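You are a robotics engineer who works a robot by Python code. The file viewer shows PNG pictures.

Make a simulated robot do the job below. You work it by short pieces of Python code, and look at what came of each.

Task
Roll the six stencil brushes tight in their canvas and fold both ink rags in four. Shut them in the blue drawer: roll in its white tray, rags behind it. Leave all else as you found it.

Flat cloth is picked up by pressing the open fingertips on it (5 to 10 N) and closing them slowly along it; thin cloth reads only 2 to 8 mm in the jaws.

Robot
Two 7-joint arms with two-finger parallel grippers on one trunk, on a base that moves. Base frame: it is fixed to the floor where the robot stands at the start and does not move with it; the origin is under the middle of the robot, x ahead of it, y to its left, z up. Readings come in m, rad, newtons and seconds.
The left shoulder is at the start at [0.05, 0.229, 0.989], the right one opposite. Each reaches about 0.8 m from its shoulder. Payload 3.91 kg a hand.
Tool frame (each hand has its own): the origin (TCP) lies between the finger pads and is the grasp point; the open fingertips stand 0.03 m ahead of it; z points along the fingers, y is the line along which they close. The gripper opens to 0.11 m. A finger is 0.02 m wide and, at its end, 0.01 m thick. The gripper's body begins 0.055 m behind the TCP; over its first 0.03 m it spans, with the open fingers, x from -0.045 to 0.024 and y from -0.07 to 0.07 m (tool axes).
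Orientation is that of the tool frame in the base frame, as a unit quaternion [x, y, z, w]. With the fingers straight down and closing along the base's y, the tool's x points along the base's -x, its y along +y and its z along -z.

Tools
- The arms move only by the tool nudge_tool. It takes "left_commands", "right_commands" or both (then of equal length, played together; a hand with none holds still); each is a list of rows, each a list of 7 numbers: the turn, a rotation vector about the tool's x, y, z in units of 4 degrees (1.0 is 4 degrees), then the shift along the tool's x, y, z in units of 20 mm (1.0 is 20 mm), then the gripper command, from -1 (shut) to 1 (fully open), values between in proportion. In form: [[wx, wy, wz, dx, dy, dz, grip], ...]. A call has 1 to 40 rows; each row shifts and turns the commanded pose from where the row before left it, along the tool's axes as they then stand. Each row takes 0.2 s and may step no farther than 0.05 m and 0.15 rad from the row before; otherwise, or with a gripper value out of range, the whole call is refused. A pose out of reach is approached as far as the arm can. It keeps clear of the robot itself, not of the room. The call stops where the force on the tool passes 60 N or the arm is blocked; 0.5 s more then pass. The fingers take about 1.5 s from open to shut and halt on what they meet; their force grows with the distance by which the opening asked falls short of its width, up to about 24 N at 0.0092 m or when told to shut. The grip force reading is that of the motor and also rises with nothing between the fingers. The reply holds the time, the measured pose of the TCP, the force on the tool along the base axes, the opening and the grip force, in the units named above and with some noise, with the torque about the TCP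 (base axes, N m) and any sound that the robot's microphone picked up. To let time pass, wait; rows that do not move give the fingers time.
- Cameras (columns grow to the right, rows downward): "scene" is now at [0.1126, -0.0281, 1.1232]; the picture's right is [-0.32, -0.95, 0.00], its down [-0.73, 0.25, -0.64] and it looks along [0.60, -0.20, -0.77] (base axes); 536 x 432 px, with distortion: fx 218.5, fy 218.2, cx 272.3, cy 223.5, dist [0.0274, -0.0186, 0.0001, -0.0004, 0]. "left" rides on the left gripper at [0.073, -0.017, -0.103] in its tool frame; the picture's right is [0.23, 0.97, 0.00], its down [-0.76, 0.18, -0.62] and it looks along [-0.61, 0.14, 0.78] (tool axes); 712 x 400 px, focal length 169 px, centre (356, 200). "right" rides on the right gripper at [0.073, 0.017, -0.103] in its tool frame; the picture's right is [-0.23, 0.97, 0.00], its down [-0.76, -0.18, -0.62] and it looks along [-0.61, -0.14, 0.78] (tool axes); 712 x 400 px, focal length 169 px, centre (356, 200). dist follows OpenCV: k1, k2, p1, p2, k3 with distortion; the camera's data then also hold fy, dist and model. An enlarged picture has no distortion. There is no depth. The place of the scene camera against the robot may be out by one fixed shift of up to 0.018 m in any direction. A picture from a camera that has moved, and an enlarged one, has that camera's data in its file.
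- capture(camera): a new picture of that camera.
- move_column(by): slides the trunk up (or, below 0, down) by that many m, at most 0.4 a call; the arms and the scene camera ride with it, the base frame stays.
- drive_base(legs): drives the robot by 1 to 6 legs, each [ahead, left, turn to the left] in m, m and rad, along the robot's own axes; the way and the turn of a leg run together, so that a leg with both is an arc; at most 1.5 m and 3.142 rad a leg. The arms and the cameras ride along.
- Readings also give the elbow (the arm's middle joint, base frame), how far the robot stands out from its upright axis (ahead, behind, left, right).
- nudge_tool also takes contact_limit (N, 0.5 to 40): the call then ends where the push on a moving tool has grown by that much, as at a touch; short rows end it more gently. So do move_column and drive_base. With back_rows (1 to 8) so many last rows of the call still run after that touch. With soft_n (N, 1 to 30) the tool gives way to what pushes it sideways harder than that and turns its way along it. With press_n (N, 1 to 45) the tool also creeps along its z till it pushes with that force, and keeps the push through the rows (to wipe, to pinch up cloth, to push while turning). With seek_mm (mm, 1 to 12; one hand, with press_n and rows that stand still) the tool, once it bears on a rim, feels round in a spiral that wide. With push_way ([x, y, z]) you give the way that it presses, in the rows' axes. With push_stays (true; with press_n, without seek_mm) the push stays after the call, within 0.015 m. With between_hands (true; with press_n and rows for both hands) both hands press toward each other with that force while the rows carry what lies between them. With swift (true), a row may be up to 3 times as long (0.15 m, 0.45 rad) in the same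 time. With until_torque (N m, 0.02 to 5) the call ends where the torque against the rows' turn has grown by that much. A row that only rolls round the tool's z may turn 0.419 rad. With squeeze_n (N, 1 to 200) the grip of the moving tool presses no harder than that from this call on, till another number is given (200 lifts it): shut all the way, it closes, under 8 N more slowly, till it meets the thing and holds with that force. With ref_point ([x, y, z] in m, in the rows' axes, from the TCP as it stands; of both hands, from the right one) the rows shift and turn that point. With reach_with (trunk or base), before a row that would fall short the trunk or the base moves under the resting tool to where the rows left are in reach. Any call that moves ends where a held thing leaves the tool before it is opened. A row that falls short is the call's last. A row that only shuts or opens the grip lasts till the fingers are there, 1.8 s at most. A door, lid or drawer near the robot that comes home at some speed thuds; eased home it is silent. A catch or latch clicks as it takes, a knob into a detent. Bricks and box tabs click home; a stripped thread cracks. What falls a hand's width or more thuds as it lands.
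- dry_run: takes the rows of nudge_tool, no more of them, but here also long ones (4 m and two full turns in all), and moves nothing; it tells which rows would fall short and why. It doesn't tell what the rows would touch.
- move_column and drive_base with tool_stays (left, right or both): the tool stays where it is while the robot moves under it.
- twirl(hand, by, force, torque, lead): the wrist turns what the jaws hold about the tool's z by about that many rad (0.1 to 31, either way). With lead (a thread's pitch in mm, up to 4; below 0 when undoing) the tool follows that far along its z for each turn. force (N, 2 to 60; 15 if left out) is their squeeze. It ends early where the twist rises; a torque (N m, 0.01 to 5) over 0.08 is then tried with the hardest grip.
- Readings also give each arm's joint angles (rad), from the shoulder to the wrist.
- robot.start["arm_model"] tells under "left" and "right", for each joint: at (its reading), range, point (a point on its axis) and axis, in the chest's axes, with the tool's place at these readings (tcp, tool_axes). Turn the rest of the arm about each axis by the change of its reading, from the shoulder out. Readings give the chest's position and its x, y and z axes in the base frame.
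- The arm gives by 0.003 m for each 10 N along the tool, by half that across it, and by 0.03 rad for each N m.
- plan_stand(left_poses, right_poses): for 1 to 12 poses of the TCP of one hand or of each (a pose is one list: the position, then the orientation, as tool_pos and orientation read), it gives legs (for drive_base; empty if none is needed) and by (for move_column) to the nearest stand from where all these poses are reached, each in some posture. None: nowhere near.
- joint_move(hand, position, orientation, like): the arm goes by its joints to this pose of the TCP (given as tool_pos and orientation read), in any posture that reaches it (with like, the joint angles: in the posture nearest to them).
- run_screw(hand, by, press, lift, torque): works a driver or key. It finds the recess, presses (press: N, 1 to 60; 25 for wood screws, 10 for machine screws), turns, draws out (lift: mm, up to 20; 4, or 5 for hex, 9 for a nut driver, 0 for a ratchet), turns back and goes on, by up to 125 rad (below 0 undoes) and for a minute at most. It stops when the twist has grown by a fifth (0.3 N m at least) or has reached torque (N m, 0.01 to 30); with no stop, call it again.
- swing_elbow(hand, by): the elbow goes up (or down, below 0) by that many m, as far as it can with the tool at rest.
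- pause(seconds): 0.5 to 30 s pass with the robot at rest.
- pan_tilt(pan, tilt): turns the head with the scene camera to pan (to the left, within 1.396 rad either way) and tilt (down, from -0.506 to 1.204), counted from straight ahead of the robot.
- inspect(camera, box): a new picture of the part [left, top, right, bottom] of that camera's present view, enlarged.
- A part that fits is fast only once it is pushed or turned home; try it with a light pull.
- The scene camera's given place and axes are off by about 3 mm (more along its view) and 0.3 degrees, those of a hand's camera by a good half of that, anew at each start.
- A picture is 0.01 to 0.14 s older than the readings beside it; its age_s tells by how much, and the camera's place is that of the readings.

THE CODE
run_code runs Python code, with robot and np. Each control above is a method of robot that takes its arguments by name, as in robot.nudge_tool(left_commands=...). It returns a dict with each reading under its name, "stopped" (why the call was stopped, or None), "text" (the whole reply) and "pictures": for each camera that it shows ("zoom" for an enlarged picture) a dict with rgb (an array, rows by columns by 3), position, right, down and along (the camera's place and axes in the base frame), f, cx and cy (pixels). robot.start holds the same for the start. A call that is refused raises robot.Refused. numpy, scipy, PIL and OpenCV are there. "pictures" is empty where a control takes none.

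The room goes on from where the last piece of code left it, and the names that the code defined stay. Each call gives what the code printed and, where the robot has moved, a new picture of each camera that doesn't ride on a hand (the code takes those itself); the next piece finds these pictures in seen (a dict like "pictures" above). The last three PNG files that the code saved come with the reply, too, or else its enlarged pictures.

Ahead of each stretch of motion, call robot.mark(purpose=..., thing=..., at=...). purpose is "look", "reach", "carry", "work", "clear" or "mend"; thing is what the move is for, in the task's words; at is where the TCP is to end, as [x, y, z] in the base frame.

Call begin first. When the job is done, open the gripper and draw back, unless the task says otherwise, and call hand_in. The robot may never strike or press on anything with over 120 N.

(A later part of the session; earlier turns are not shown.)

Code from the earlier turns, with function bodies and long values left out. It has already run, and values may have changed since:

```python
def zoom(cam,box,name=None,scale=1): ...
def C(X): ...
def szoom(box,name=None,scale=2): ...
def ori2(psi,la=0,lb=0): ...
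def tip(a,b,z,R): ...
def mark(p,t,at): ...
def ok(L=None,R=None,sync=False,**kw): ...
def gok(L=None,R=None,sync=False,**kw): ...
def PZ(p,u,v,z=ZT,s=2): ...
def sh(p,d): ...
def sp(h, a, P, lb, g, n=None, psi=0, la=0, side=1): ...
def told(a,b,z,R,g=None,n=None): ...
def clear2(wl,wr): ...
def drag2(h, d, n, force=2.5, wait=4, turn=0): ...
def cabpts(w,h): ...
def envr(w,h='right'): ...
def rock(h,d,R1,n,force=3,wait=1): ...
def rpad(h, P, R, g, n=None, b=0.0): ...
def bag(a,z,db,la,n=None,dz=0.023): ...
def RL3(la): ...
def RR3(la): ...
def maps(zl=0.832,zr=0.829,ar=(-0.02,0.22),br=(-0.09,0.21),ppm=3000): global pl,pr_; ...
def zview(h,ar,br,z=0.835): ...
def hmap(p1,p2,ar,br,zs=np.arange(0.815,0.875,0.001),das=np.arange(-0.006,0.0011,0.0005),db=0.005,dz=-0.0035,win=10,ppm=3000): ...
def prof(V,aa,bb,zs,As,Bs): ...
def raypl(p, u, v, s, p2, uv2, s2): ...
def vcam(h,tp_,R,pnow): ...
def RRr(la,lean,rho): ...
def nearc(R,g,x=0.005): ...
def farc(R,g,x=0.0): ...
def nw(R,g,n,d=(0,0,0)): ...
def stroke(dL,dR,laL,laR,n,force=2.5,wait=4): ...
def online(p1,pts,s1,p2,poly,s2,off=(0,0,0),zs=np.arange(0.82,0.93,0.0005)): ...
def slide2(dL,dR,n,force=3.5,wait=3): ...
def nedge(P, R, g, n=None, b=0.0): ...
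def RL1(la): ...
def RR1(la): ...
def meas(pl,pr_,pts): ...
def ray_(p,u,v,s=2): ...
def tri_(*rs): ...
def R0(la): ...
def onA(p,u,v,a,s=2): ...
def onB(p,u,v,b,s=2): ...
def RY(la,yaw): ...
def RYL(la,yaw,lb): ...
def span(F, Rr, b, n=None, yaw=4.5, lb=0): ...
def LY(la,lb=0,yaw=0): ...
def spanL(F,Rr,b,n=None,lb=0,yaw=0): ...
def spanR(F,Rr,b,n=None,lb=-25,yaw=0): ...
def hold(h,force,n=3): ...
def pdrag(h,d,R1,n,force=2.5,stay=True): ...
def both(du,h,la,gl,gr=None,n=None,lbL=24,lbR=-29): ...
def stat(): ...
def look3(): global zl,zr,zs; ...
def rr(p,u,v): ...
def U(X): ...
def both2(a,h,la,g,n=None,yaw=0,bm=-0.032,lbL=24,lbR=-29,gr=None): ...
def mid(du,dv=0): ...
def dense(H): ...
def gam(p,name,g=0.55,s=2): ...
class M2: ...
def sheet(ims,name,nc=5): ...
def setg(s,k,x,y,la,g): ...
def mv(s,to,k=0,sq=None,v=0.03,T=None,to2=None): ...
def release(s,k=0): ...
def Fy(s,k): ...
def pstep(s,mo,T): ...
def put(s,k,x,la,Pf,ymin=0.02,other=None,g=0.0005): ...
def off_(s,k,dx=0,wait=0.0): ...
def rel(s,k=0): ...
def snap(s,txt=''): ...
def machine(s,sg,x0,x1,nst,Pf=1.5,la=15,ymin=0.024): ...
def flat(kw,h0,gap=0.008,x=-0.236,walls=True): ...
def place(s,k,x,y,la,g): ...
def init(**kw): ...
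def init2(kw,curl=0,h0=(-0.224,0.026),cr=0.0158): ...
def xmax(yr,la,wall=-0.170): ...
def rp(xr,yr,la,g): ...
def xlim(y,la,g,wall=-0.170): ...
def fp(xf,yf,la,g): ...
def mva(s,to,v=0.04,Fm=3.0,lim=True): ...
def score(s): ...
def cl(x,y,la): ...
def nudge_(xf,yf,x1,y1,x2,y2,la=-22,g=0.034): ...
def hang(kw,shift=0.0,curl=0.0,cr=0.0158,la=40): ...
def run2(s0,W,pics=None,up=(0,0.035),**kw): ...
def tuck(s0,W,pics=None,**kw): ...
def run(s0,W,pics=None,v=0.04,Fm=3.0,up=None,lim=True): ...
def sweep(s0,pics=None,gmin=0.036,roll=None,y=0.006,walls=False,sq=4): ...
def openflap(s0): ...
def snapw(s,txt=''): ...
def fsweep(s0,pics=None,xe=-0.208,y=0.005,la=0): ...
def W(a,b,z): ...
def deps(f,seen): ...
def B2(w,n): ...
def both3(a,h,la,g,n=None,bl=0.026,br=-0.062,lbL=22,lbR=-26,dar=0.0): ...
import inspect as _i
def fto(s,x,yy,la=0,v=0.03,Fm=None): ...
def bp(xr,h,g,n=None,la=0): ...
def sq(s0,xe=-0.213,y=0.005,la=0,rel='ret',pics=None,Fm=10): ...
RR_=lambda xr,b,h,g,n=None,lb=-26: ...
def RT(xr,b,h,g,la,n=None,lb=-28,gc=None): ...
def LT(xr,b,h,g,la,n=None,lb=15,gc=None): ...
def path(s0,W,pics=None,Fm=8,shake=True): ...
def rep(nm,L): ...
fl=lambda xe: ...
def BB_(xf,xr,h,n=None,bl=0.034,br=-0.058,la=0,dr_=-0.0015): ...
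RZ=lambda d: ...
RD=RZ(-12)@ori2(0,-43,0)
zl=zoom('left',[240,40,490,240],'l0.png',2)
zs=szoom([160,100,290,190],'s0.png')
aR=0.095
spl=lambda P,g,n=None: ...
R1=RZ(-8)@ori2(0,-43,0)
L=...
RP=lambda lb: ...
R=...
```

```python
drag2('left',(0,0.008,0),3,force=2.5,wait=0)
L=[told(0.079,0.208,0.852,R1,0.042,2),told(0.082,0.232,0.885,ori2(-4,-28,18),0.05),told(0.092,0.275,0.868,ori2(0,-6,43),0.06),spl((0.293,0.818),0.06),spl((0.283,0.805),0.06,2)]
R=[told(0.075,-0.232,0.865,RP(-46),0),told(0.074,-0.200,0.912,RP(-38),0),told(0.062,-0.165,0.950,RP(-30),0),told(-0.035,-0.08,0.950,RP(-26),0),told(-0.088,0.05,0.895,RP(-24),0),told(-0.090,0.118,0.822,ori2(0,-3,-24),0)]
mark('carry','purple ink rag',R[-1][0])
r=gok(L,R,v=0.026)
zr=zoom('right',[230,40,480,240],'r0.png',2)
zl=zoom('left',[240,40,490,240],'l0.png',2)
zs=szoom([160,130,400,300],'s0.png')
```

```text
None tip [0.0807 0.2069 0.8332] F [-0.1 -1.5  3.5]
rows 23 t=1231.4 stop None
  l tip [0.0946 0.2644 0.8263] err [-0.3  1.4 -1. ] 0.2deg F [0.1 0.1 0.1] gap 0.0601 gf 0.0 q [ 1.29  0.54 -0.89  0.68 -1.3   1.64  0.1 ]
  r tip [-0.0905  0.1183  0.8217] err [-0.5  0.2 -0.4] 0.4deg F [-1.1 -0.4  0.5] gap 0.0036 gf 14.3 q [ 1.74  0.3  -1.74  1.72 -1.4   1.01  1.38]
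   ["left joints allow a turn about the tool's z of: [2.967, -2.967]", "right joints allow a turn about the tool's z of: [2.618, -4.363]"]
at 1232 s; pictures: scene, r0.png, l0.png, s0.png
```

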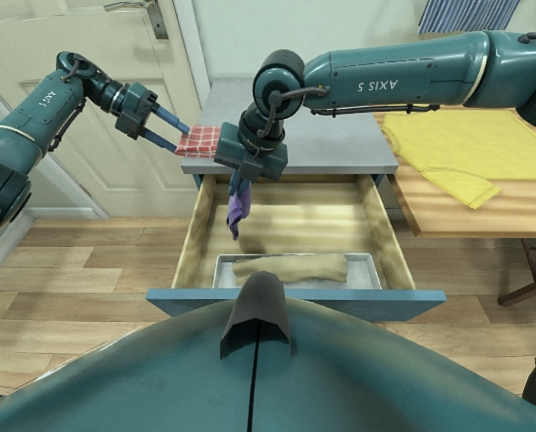

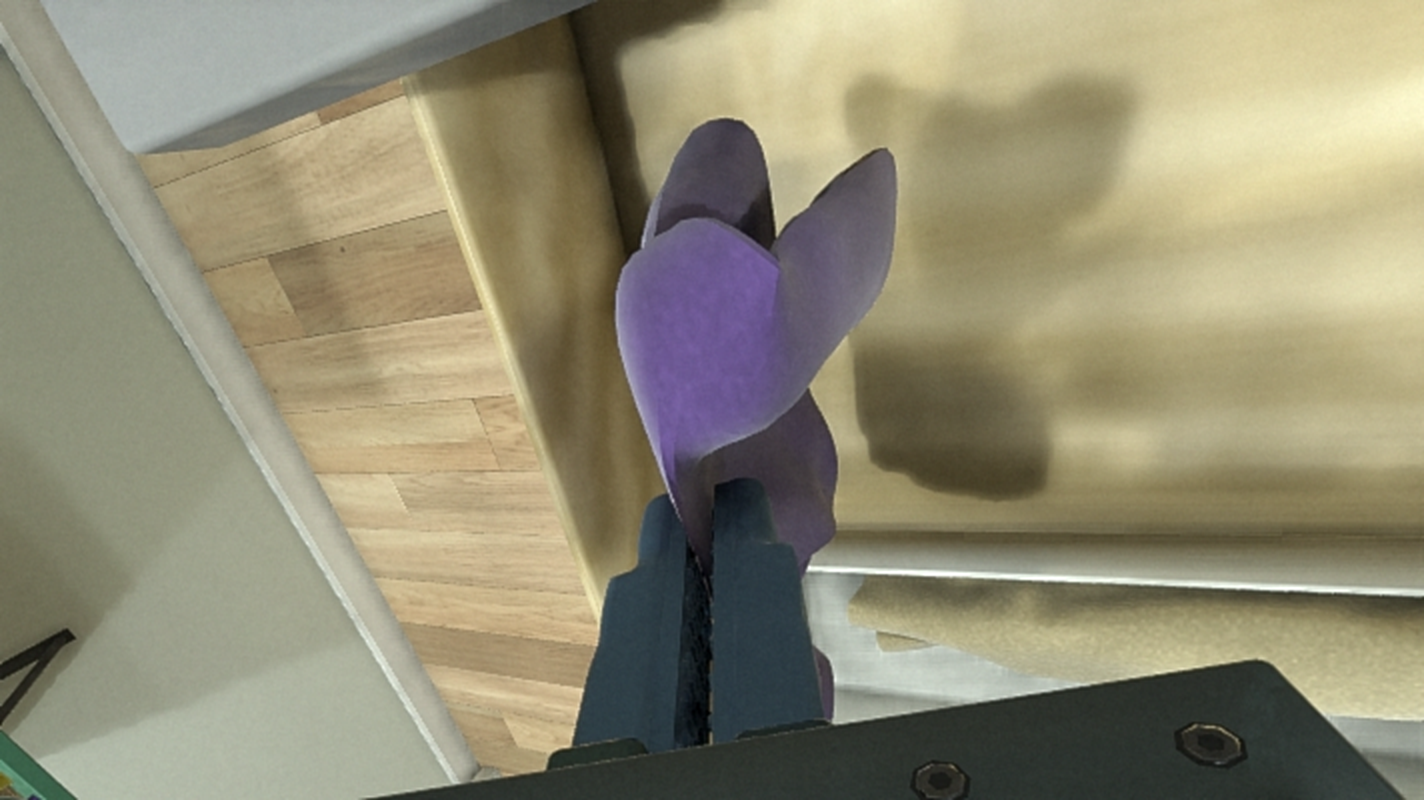

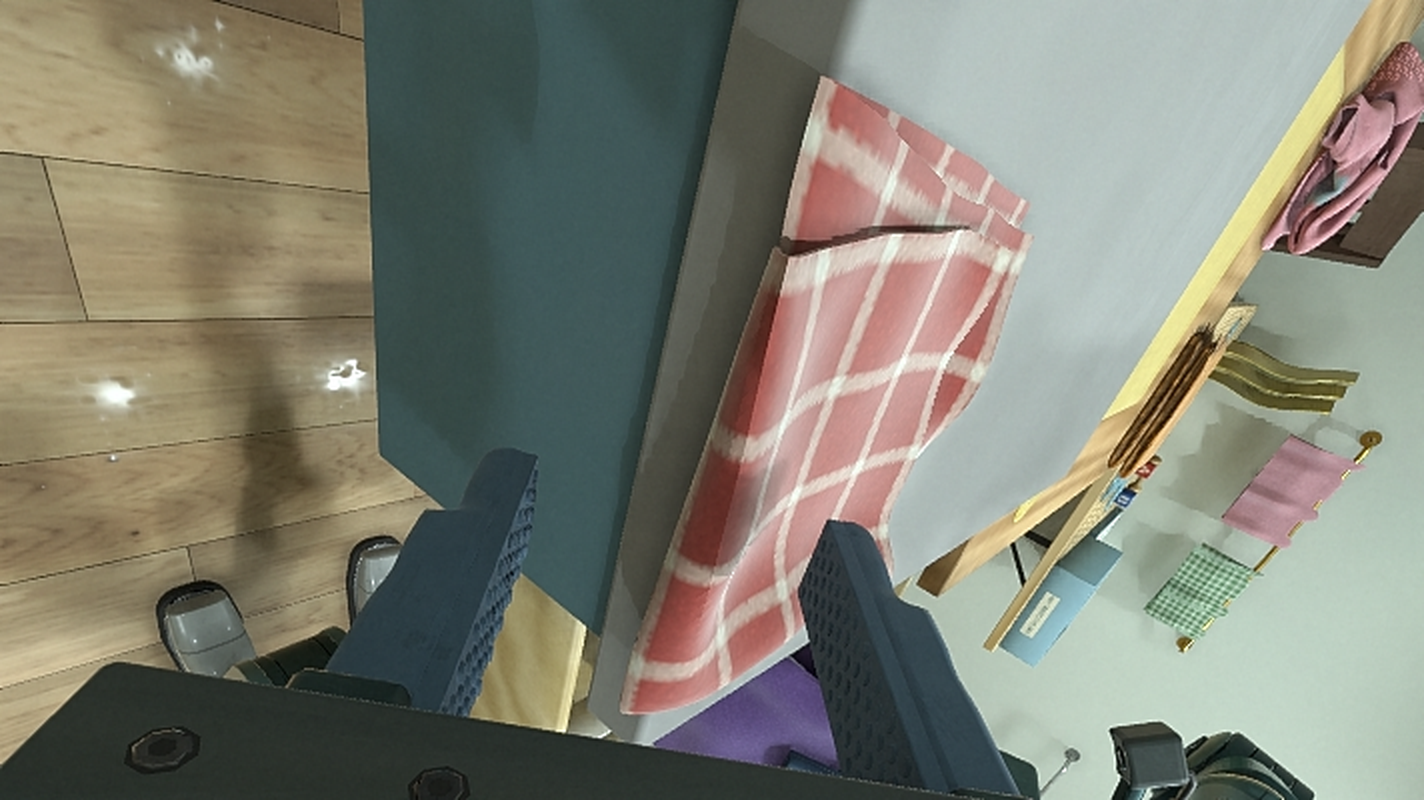

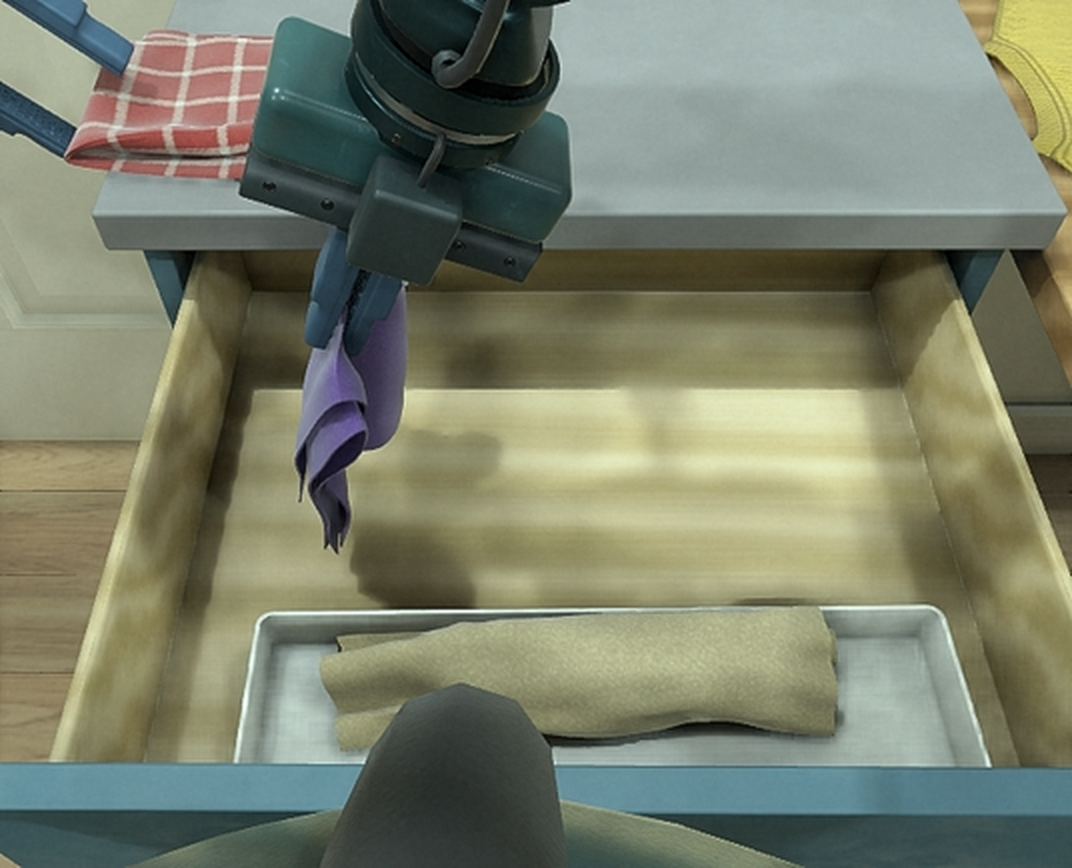

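```python
z1=szoom([215,175,270,245],'s1.png')
z2=zoom('right',[300,50,420,200],'r1.png',2)
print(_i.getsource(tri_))
print(tri_(zr,(885,150),zs,(385,450)))
```

```text
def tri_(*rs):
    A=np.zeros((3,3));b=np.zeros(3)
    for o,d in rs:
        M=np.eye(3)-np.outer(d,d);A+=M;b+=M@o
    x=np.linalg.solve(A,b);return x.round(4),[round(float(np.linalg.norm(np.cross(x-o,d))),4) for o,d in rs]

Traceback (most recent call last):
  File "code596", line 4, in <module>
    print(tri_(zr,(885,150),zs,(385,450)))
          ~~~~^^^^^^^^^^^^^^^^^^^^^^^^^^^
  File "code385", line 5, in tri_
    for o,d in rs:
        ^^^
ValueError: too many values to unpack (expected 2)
at 1232 s; pictures: s1.png, r1.png
```

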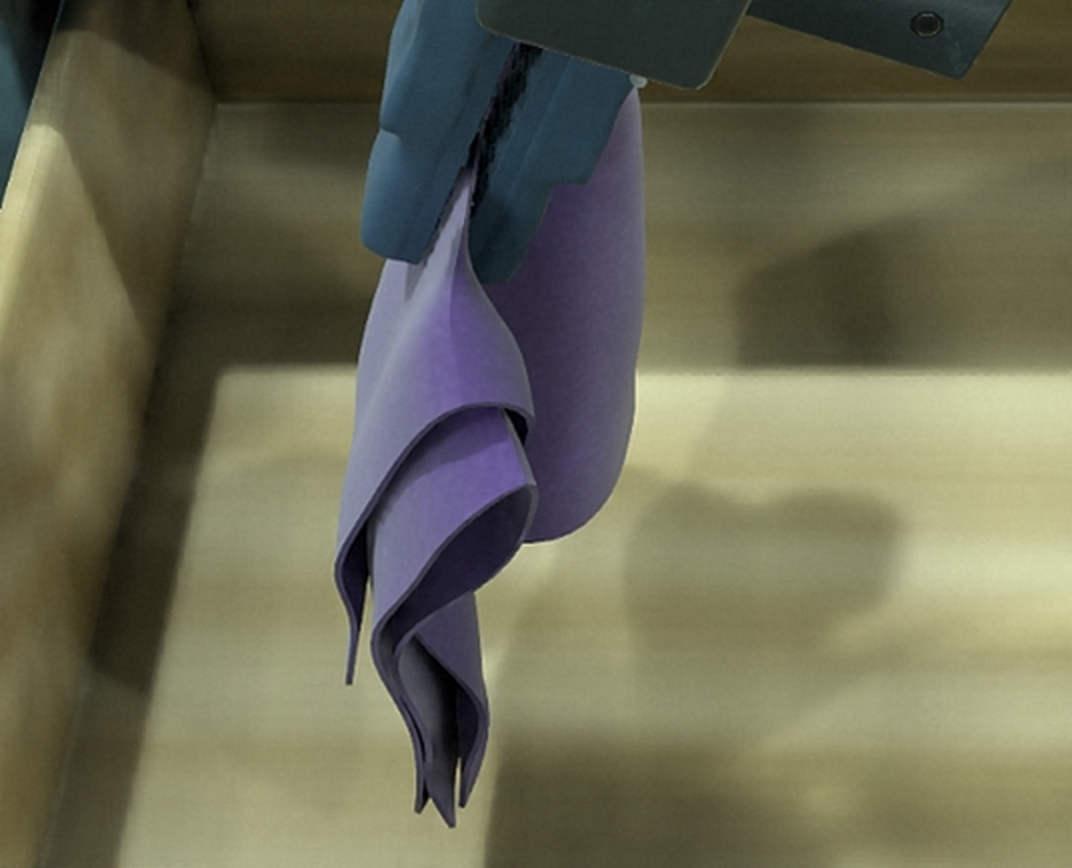

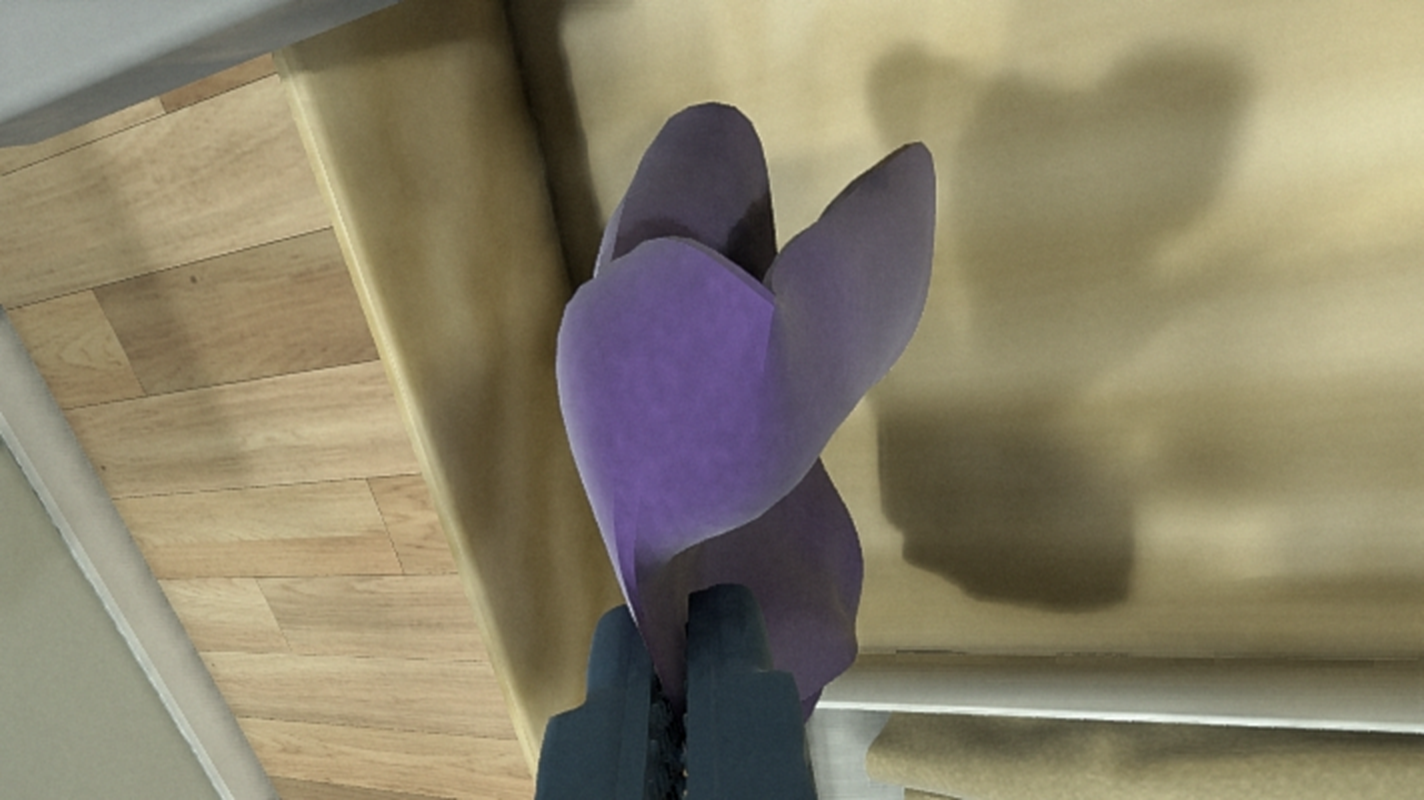

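```python
print('rear lower lobe',tri_(ray_(z2,920,145),ray_(z1,585,520)))
o,d=ray_(z1,450,825)
for z in (0.70,0.71,0.72,0.73): print('front corner',np.round(PZ(z1,450,825,z),4),' rear top lobe',np.round(PZ(z2,715,103,z),4),' rear low lobe',np.round(PZ(z2,920,145,z),4))
def TR(a,b,z,la,lb,g=0,n=None): return told(a,b,z,ori2(0,la,lb),g,n)
R=[TR(-0.090,0.128,0.806,-3,-28),TR(-0.090,0.108,0.786,-5,-34),TR(-0.090,0.080,0.768,-8,-40),TR(-0.089,0.054,0.742,-12,-44),TR(-0.088,0.034,0.716,-15,-44),TR(-0.088,0.028,0.701,-15,-44)]
for w in R: print(envr(w,'right'),np.vstack(cabpts(w,'right'))[:,2].min().round(3))
```

```text
rear lower lobe (array([-0.0341,  0.1089,  0.6787]), [0.0025, 0.0025])
front corner [-0.126   0.1236  0.7   ]  rear top lobe [-0.0164  0.1524  0.7   ]  rear low lobe [-0.0331  0.1064  0.7   ]
front corner [-0.1323  0.1216  0.71  ]  rear top lobe [-0.0167  0.1481  0.71  ]  rear low lobe [-0.0327  0.104   0.71  ]
front corner [-0.1385  0.1196  0.72  ]  rear top lobe [-0.017   0.1438  0.72  ]  rear low lobe [-0.0323  0.1016  0.72  ]
front corner [-0.1448  0.1176  0.73  ]  rear top lobe [-0.0173  0.1395  0.73  ]  rear low lobe [-0.0319  0.0992  0.73  ]
[0.154, 0.154, 0.24, 0.076, 0.286, 0.063] 0.798
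[0.142, 0.138, 0.2, 0.087, 0.244, 0.036] 0.777
[0.134, 0.125, 0.151, 0.114, 0.198, 0.012] 0.757
[0.126, 0.117, 0.108, 0.14, 0.146, 0.005] 0.73
[0.115, 0.108, 0.081, 0.16, 0.112, 0.008] 0.703
[0.113, 0.104, 0.066, 0.166, 0.098, 0.012] 0.688
at 1232 s; pictures: none, as the robot has not moved
```

```python
R=[TR(-0.090,0.113,0.800,-6,-32),TR(-0.090,0.086,0.785,-11,-39),TR(-0.090,0.058,0.766,-15,-43),TR(-0.089,0.037,0.736,-17,-44),TR(-0.088,0.026,0.712,-17,-44),TR(-0.088,0.023,0.705,-17,-44)]
for w in R: print(envr(w,'right'),np.vstack(cabpts(w,'right'))[:,2].min().round(3))
mark('carry','purple ink rag',R[-1][0])
r=gok(None,R,v=0.014,sm=1.2)
zr=zoom('right',[230,40,480,240],'r0.png',2)
zs=szoom([195,180,335,280],'s0.png')
```

```text
[0.146, 0.145, 0.215, 0.087, 0.259, 0.055] 0.791
[0.134, 0.129, 0.166, 0.109, 0.21, 0.036] 0.774
[0.126, 0.119, 0.121, 0.136, 0.168, 0.018] 0.754
[0.116, 0.109, 0.089, 0.157, 0.127, 0.012] 0.723
[0.11, 0.103, 0.07, 0.168, 0.103, 0.011] 0.699
[0.109, 0.101, 0.063, 0.171, 0.096, 0.013] 0.692
rows 14 t=1235.3 stop None
  r tip [-0.088   0.022   0.7047] err [-0.1 -1.  -0.3] 0.6deg F [-1.2 -0.2  0.5] gap 0.0036 gf 14.4 q [ 1.4   0.77 -1.9   1.96 -1.86  0.4   1.15]
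   ["right joints allow a turn about the tool's z of: [2.094, -5.411]"]
at 1235 s; pictures: scene, r0.png, s0.png
```

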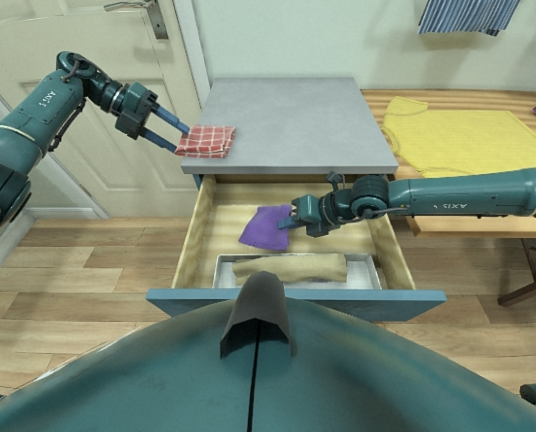

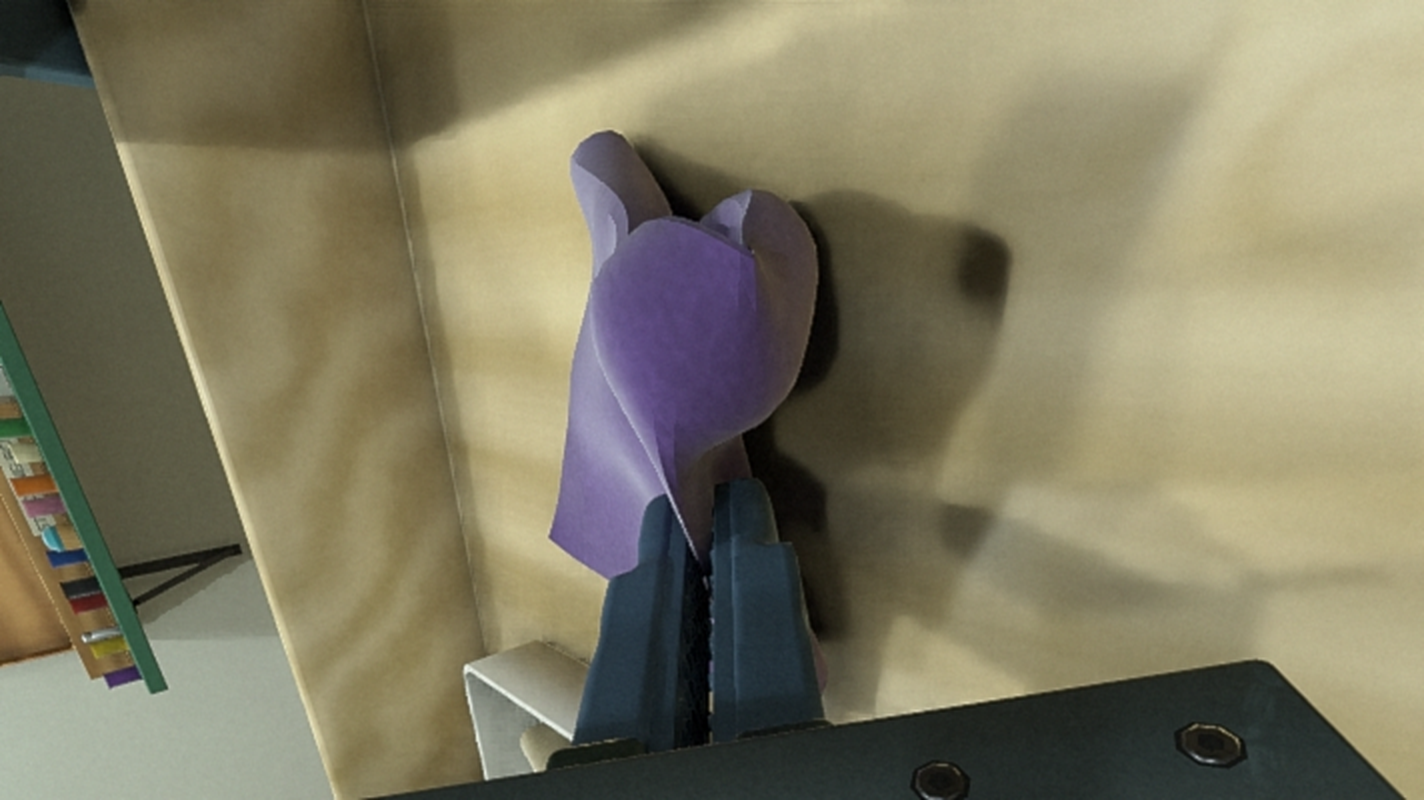

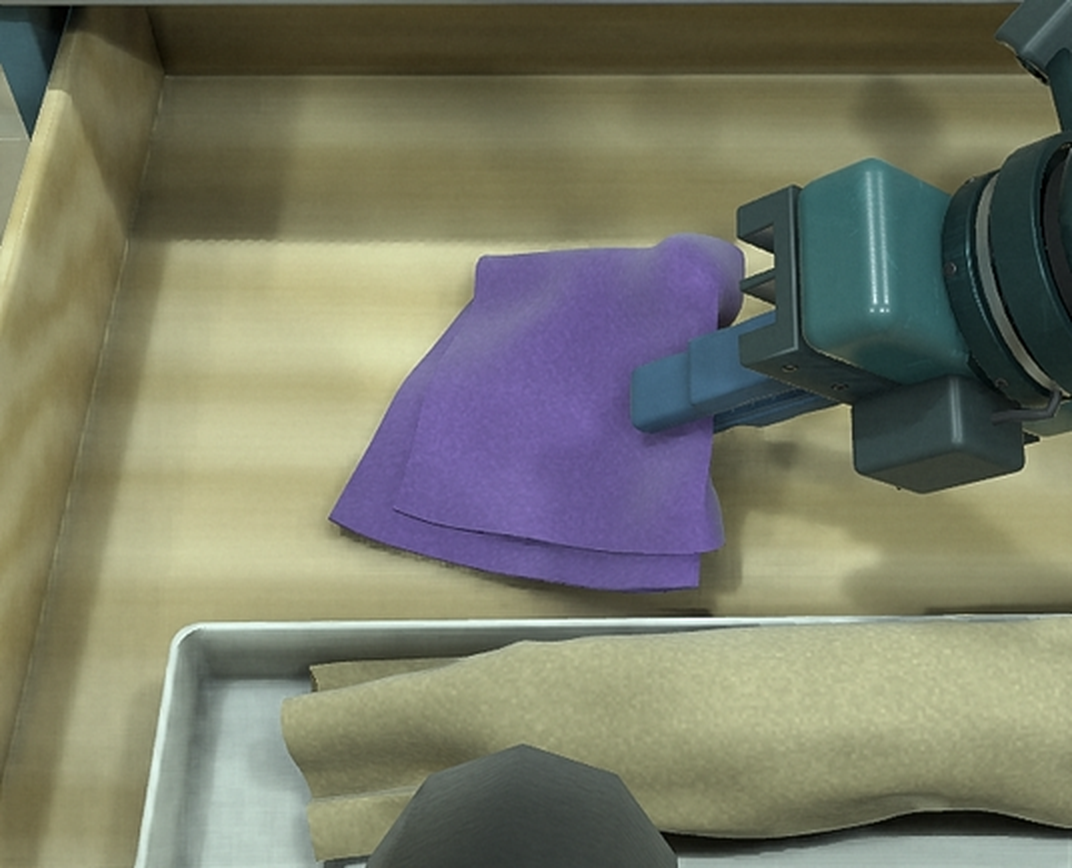

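```python
R=[TR(-0.088,-0.010,0.706,-16,-42),TR(-0.088,-0.045,0.706,-15,-36),TR(-0.088,-0.080,0.704,-14,-28),TR(-0.088,-0.100,0.702,-13,-22),TR(-0.088,-0.115,0.700,-13,-16),TR(-0.088,-0.125,0.700,-13,-10)]
for w in R: print(envr(w,'right'),np.vstack(cabpts(w,'right'))[:,2].min().round(3))
print(ok(None,R))
```

```text
[0.111, 0.103, 0.042, 0.204, 0.082, 0.012] 0.694
[0.112, 0.105, 0.019, 0.238, 0.07, 0.012] 0.695
[0.114, 0.106, 0.008, 0.265, 0.051, 0.014] 0.695
[0.116, 0.108, 0.001, 0.273, 0.048, 0.014] 0.694
[0.116, 0.107, 0.0, 0.277, 0.046, 0.016] 0.694
[0.116, 0.107, 0.0, 0.276, 0.047, 0.018] 0.695
True
at 1235 s; pictures: scene
```

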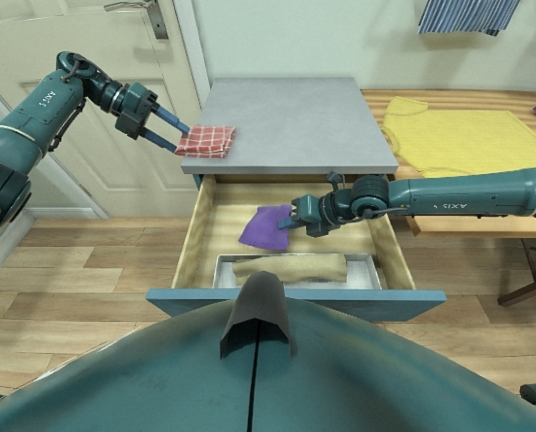

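```python
R=R[:3]
mark('carry','purple ink rag',R[-1][0])
r=gok(None,R,v=0.014,sm=1.2)
zr=zoom('right',[230,40,480,240],'r0.png',2)
zs=szoom([235,180,375,280],'s0.png')
```

```text
rows 9 t=1237.6 stop None
  r tip [-0.0872 -0.0807  0.7048] err [ 0.7 -0.6  0.9] 0.5deg F [-1.2 -0.4  0.6] gap 0.0036 gf 14.4 q [ 1.59  0.93 -2.    2.04 -1.76  0.66  1.08]
   ["right joints allow a turn about the tool's z of: [1.92, -4.189]"]
at 1238 s; pictures: scene, r0.png, s0.png
```

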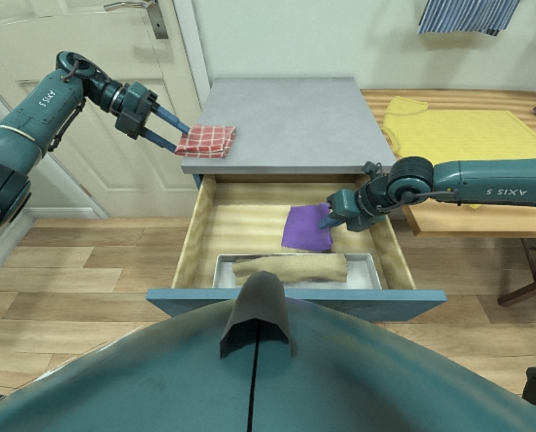

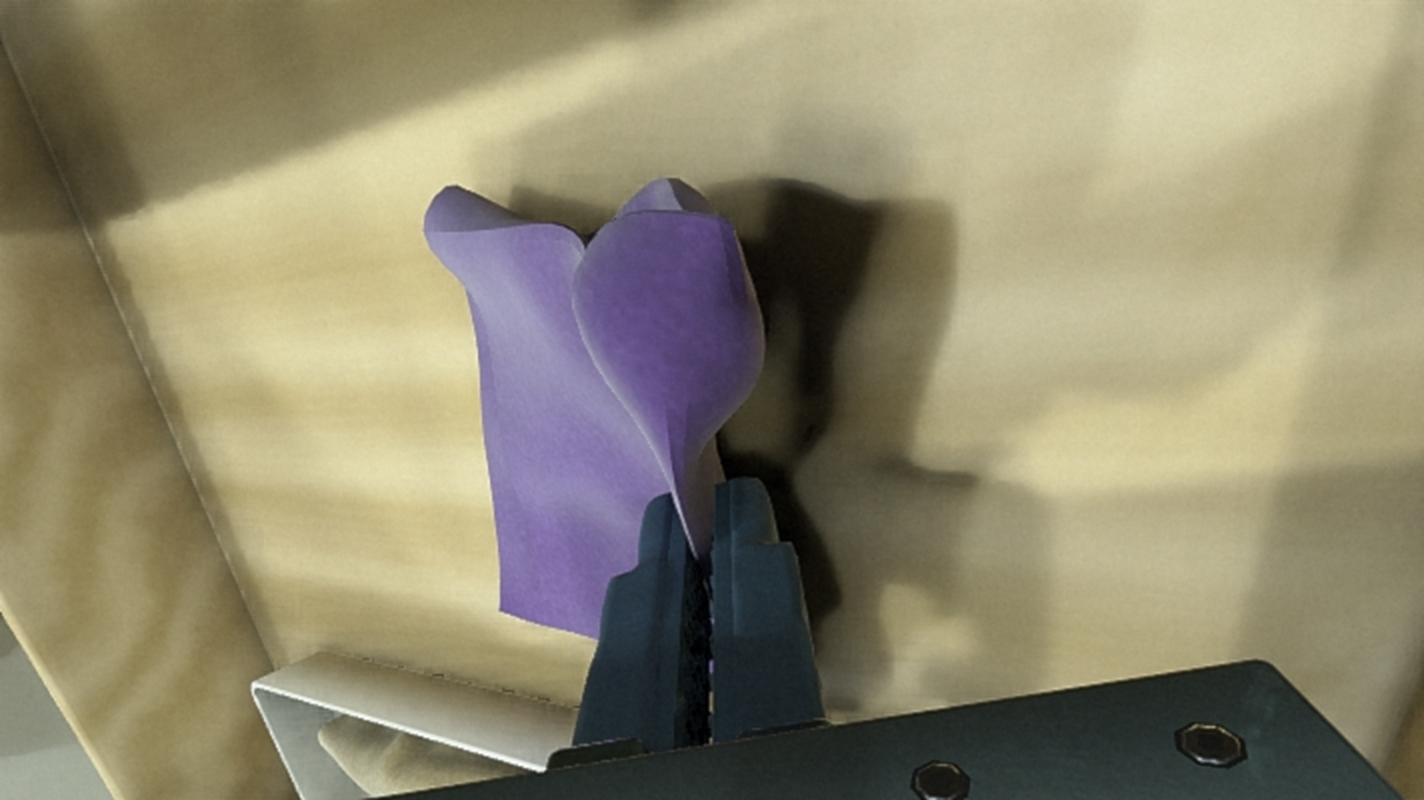

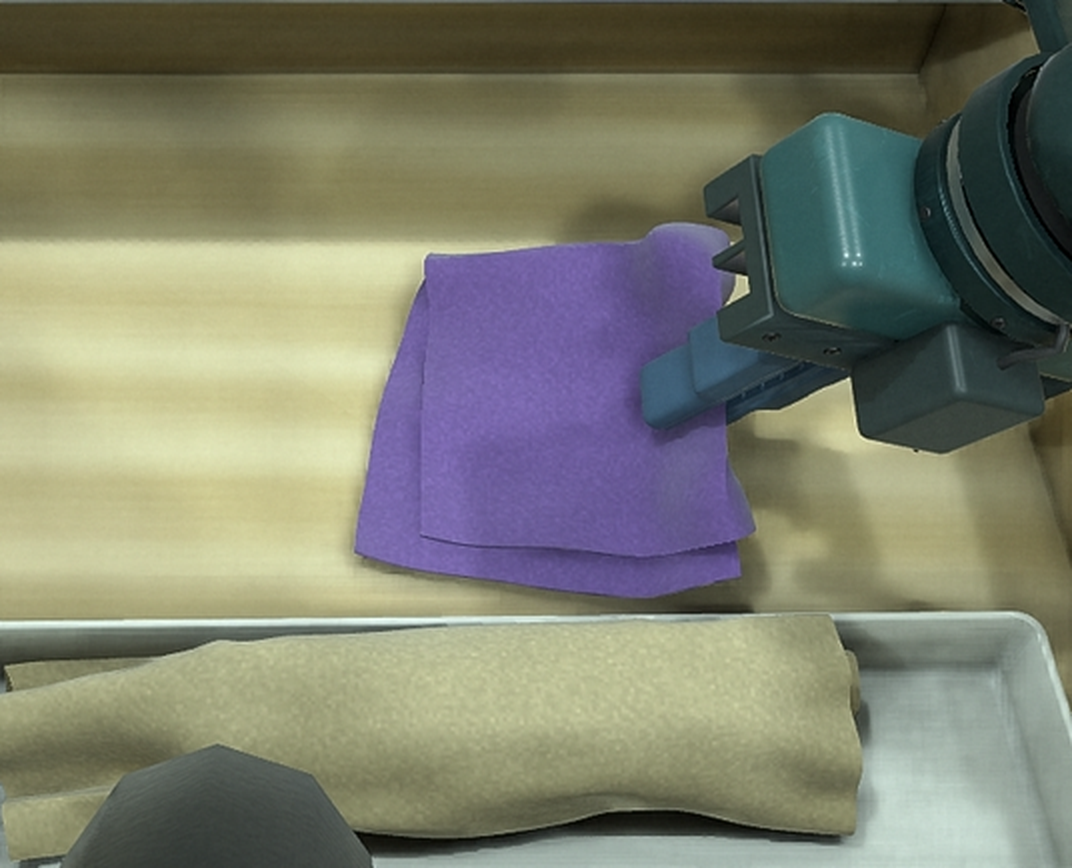

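```python
z2=zoom('right',[285,70,385,130],None)
gam(z2,'r1.png',0.6,2)
z1=szoom([275,195,340,255],None);gam(z1,'s1.png',0.6,2)
print(C(np.array(z2['position'])))
```

```text
[-0.0438 -0.1564  0.8296]
at 1238 s; pictures: r1.png, s1.png
```

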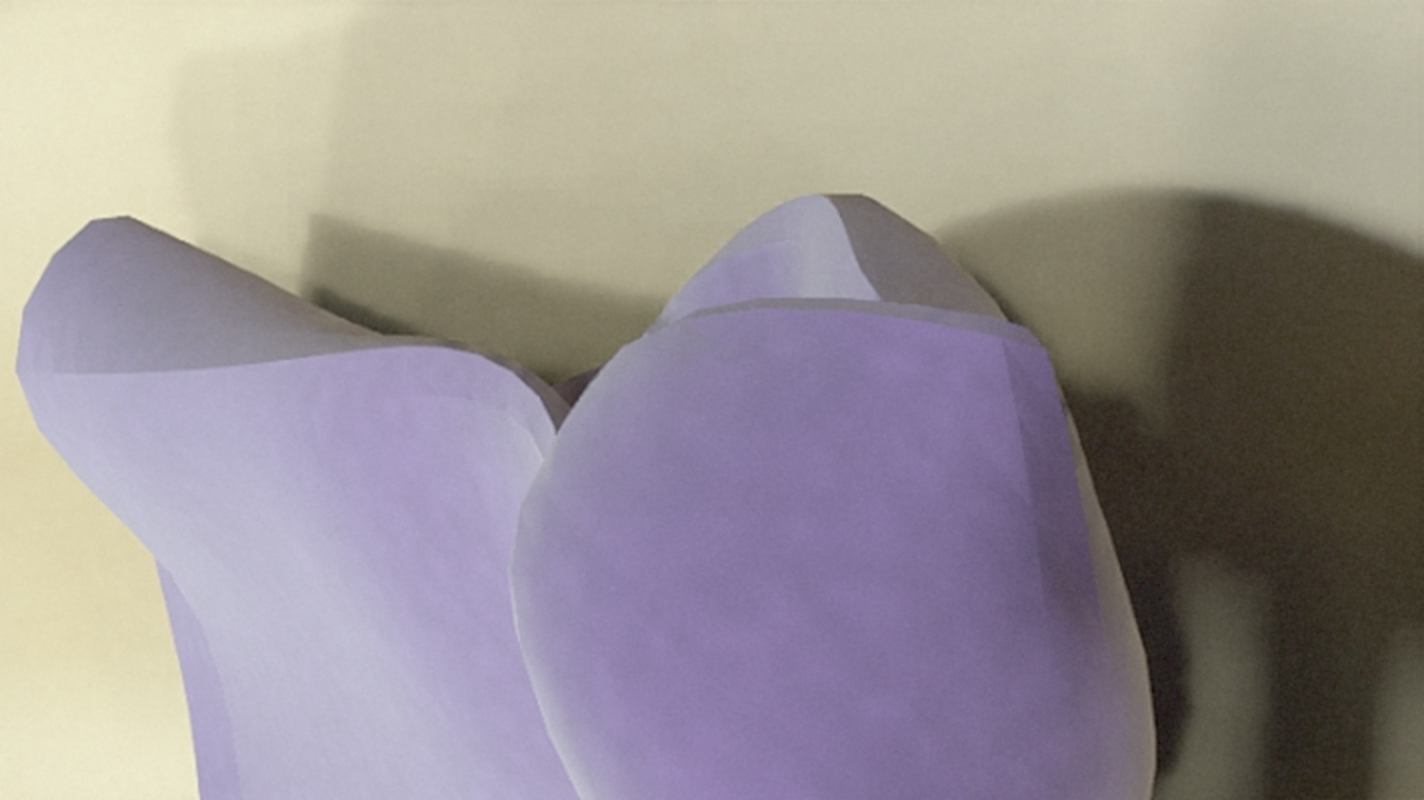

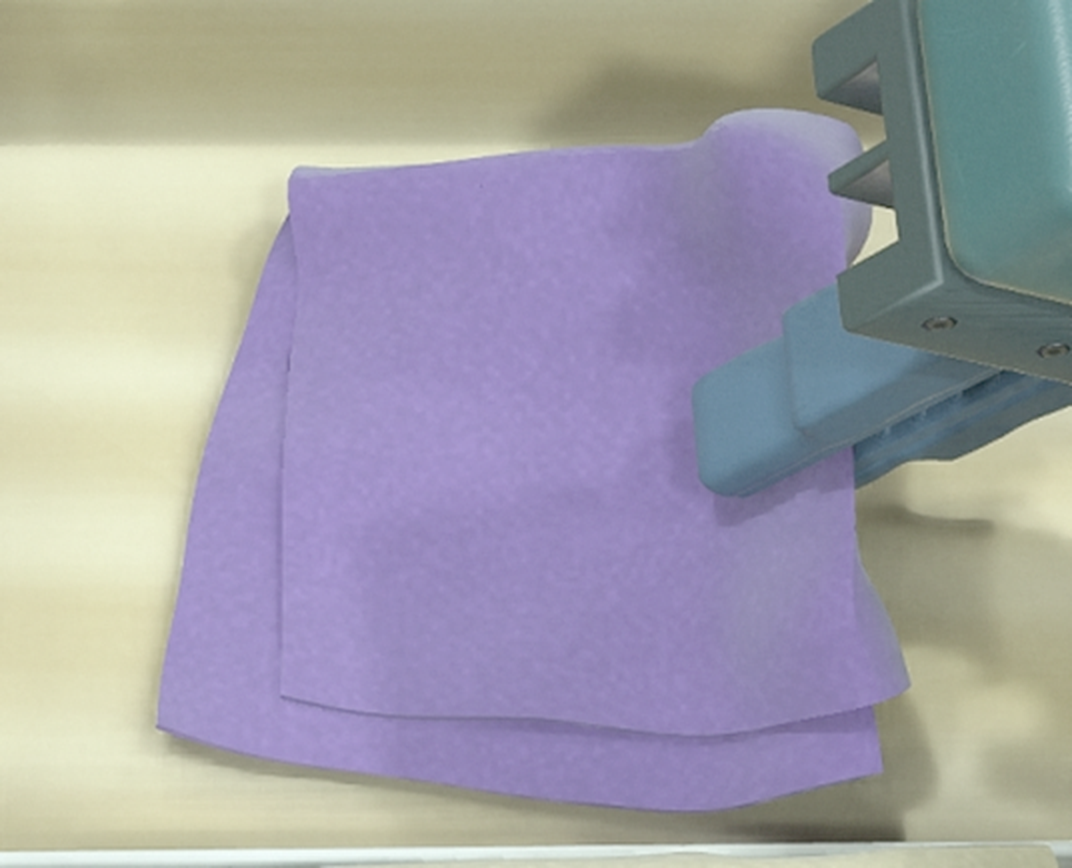

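```python
for z in (0.692,0.70,0.71):
    print(z,[np.round(PZ(z2,u,v,z)[:2],4) for u,v in [(1000,310),(850,195),(760,230),(660,320),(560,383)]],'top tube',[np.round(PZ(z2,u,v,z)[:2],4) for u,v in [(120,217),(380,335),(20,360)]])
print('top rear-left',tri_(ray_(z2,25,340),ray_(z1,292,172)))
print('spine rear',tri_(ray_(z2,1020,335),ray_(z1,850,135)))
print('front-left 2nd',tri_(ray_(zr,500,611),ray_(z1,158,725)))
print([np.round(PZ(z1,u,v,0.70)[:2],4) for u,v in [(158,725),(200,470),(288,218),(282,696),(705,810),(880,770)]])
```

```text
0.692 [array([-0.0267, -0.0801]), array([-0.0193, -0.0706]), array([-0.02  , -0.0638]), array([-0.0235, -0.0552]), array([-0.0258, -0.0463])] top tube [array([-0.0105, -0.0091]), array([-0.0209, -0.0314]), array([-0.0173,  0.005 ])]
0.7 [array([-0.0277, -0.0845]), array([-0.0208, -0.0755]), array([-0.0214, -0.0692]), array([-0.0247, -0.0611]), array([-0.0269, -0.0527])] top tube [array([-0.0124, -0.0177]), array([-0.0223, -0.0387]), array([-0.0189, -0.0044])]
0.71 [array([-0.0289, -0.0901]), array([-0.0225, -0.0818]), array([-0.0231, -0.0759]), array([-0.0262, -0.0685]), array([-0.0282, -0.0607])] top tube [array([-0.0148, -0.0284]), array([-0.0239, -0.0477]), array([-0.0208, -0.0161])]
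top rear-left (array([-0.0193, -0.0106,  0.7036]), [0.001, 0.001])
spine rear (array([-0.0339, -0.104 ,  0.7309]), [0.0018, 0.0018])
front-left 2nd (array([-0.1275,  0.0168,  0.6892]), [0.002, 0.002])
[array([-0.1358,  0.0161]), array([-0.085 ,  0.0077]), array([-0.0285, -0.01  ]), array([-0.1303, -0.0043]), array([-0.1513, -0.0705]), array([-0.144 , -0.0994])]
at 1238 s; pictures: none, as the robot has not moved
```

```python
R=[TR(-0.088,-0.081,0.706,-14,-25,0.016,3),TR(-0.088,-0.094,0.712,-13,-12,0.050,5),TR(-0.088,-0.098,0.738,-13,-5,0.052,3),TR(-0.086,-0.060,0.745,-12,0,0.042,3)]
for w in R: print(envr(w,'right'),np.vstack(cabpts(w,'right'))[:,2].min().round(3))
mark('clear','purple ink rag',R[-1][0])
r=gok(None,R,v=0.014,sm=1.0)
zr=zoom('right',[230,40,480,240],'r0.png',2)
zs=szoom([235,180,375,280],'s0.png')
```

```text
[0.115, 0.107, 0.012, 0.26, 0.059, 0.015] 0.694
[0.118, 0.11, 0.025, 0.25, 0.076, 0.018] 0.702
[0.124, 0.116, 0.048, 0.246, 0.088, 0.042] 0.732
[0.129, 0.122, 0.091, 0.202, 0.135, 0.05] 0.743
rows 15 t=1241.2 stop None
  r tip [-0.0865 -0.0589  0.7451] err [-0.6  0.9  0.1] 0.4deg F [-1.  -0.8  0.7] gap 0.0412 gf 0.0 q [ 1.76  0.56 -1.97  2.   -1.76  1.21  1.48]
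   ["right joints allow a turn about the tool's z of: [1.571, -4.363]"]
at 1241 s; pictures: scene, r0.png, s0.png
```

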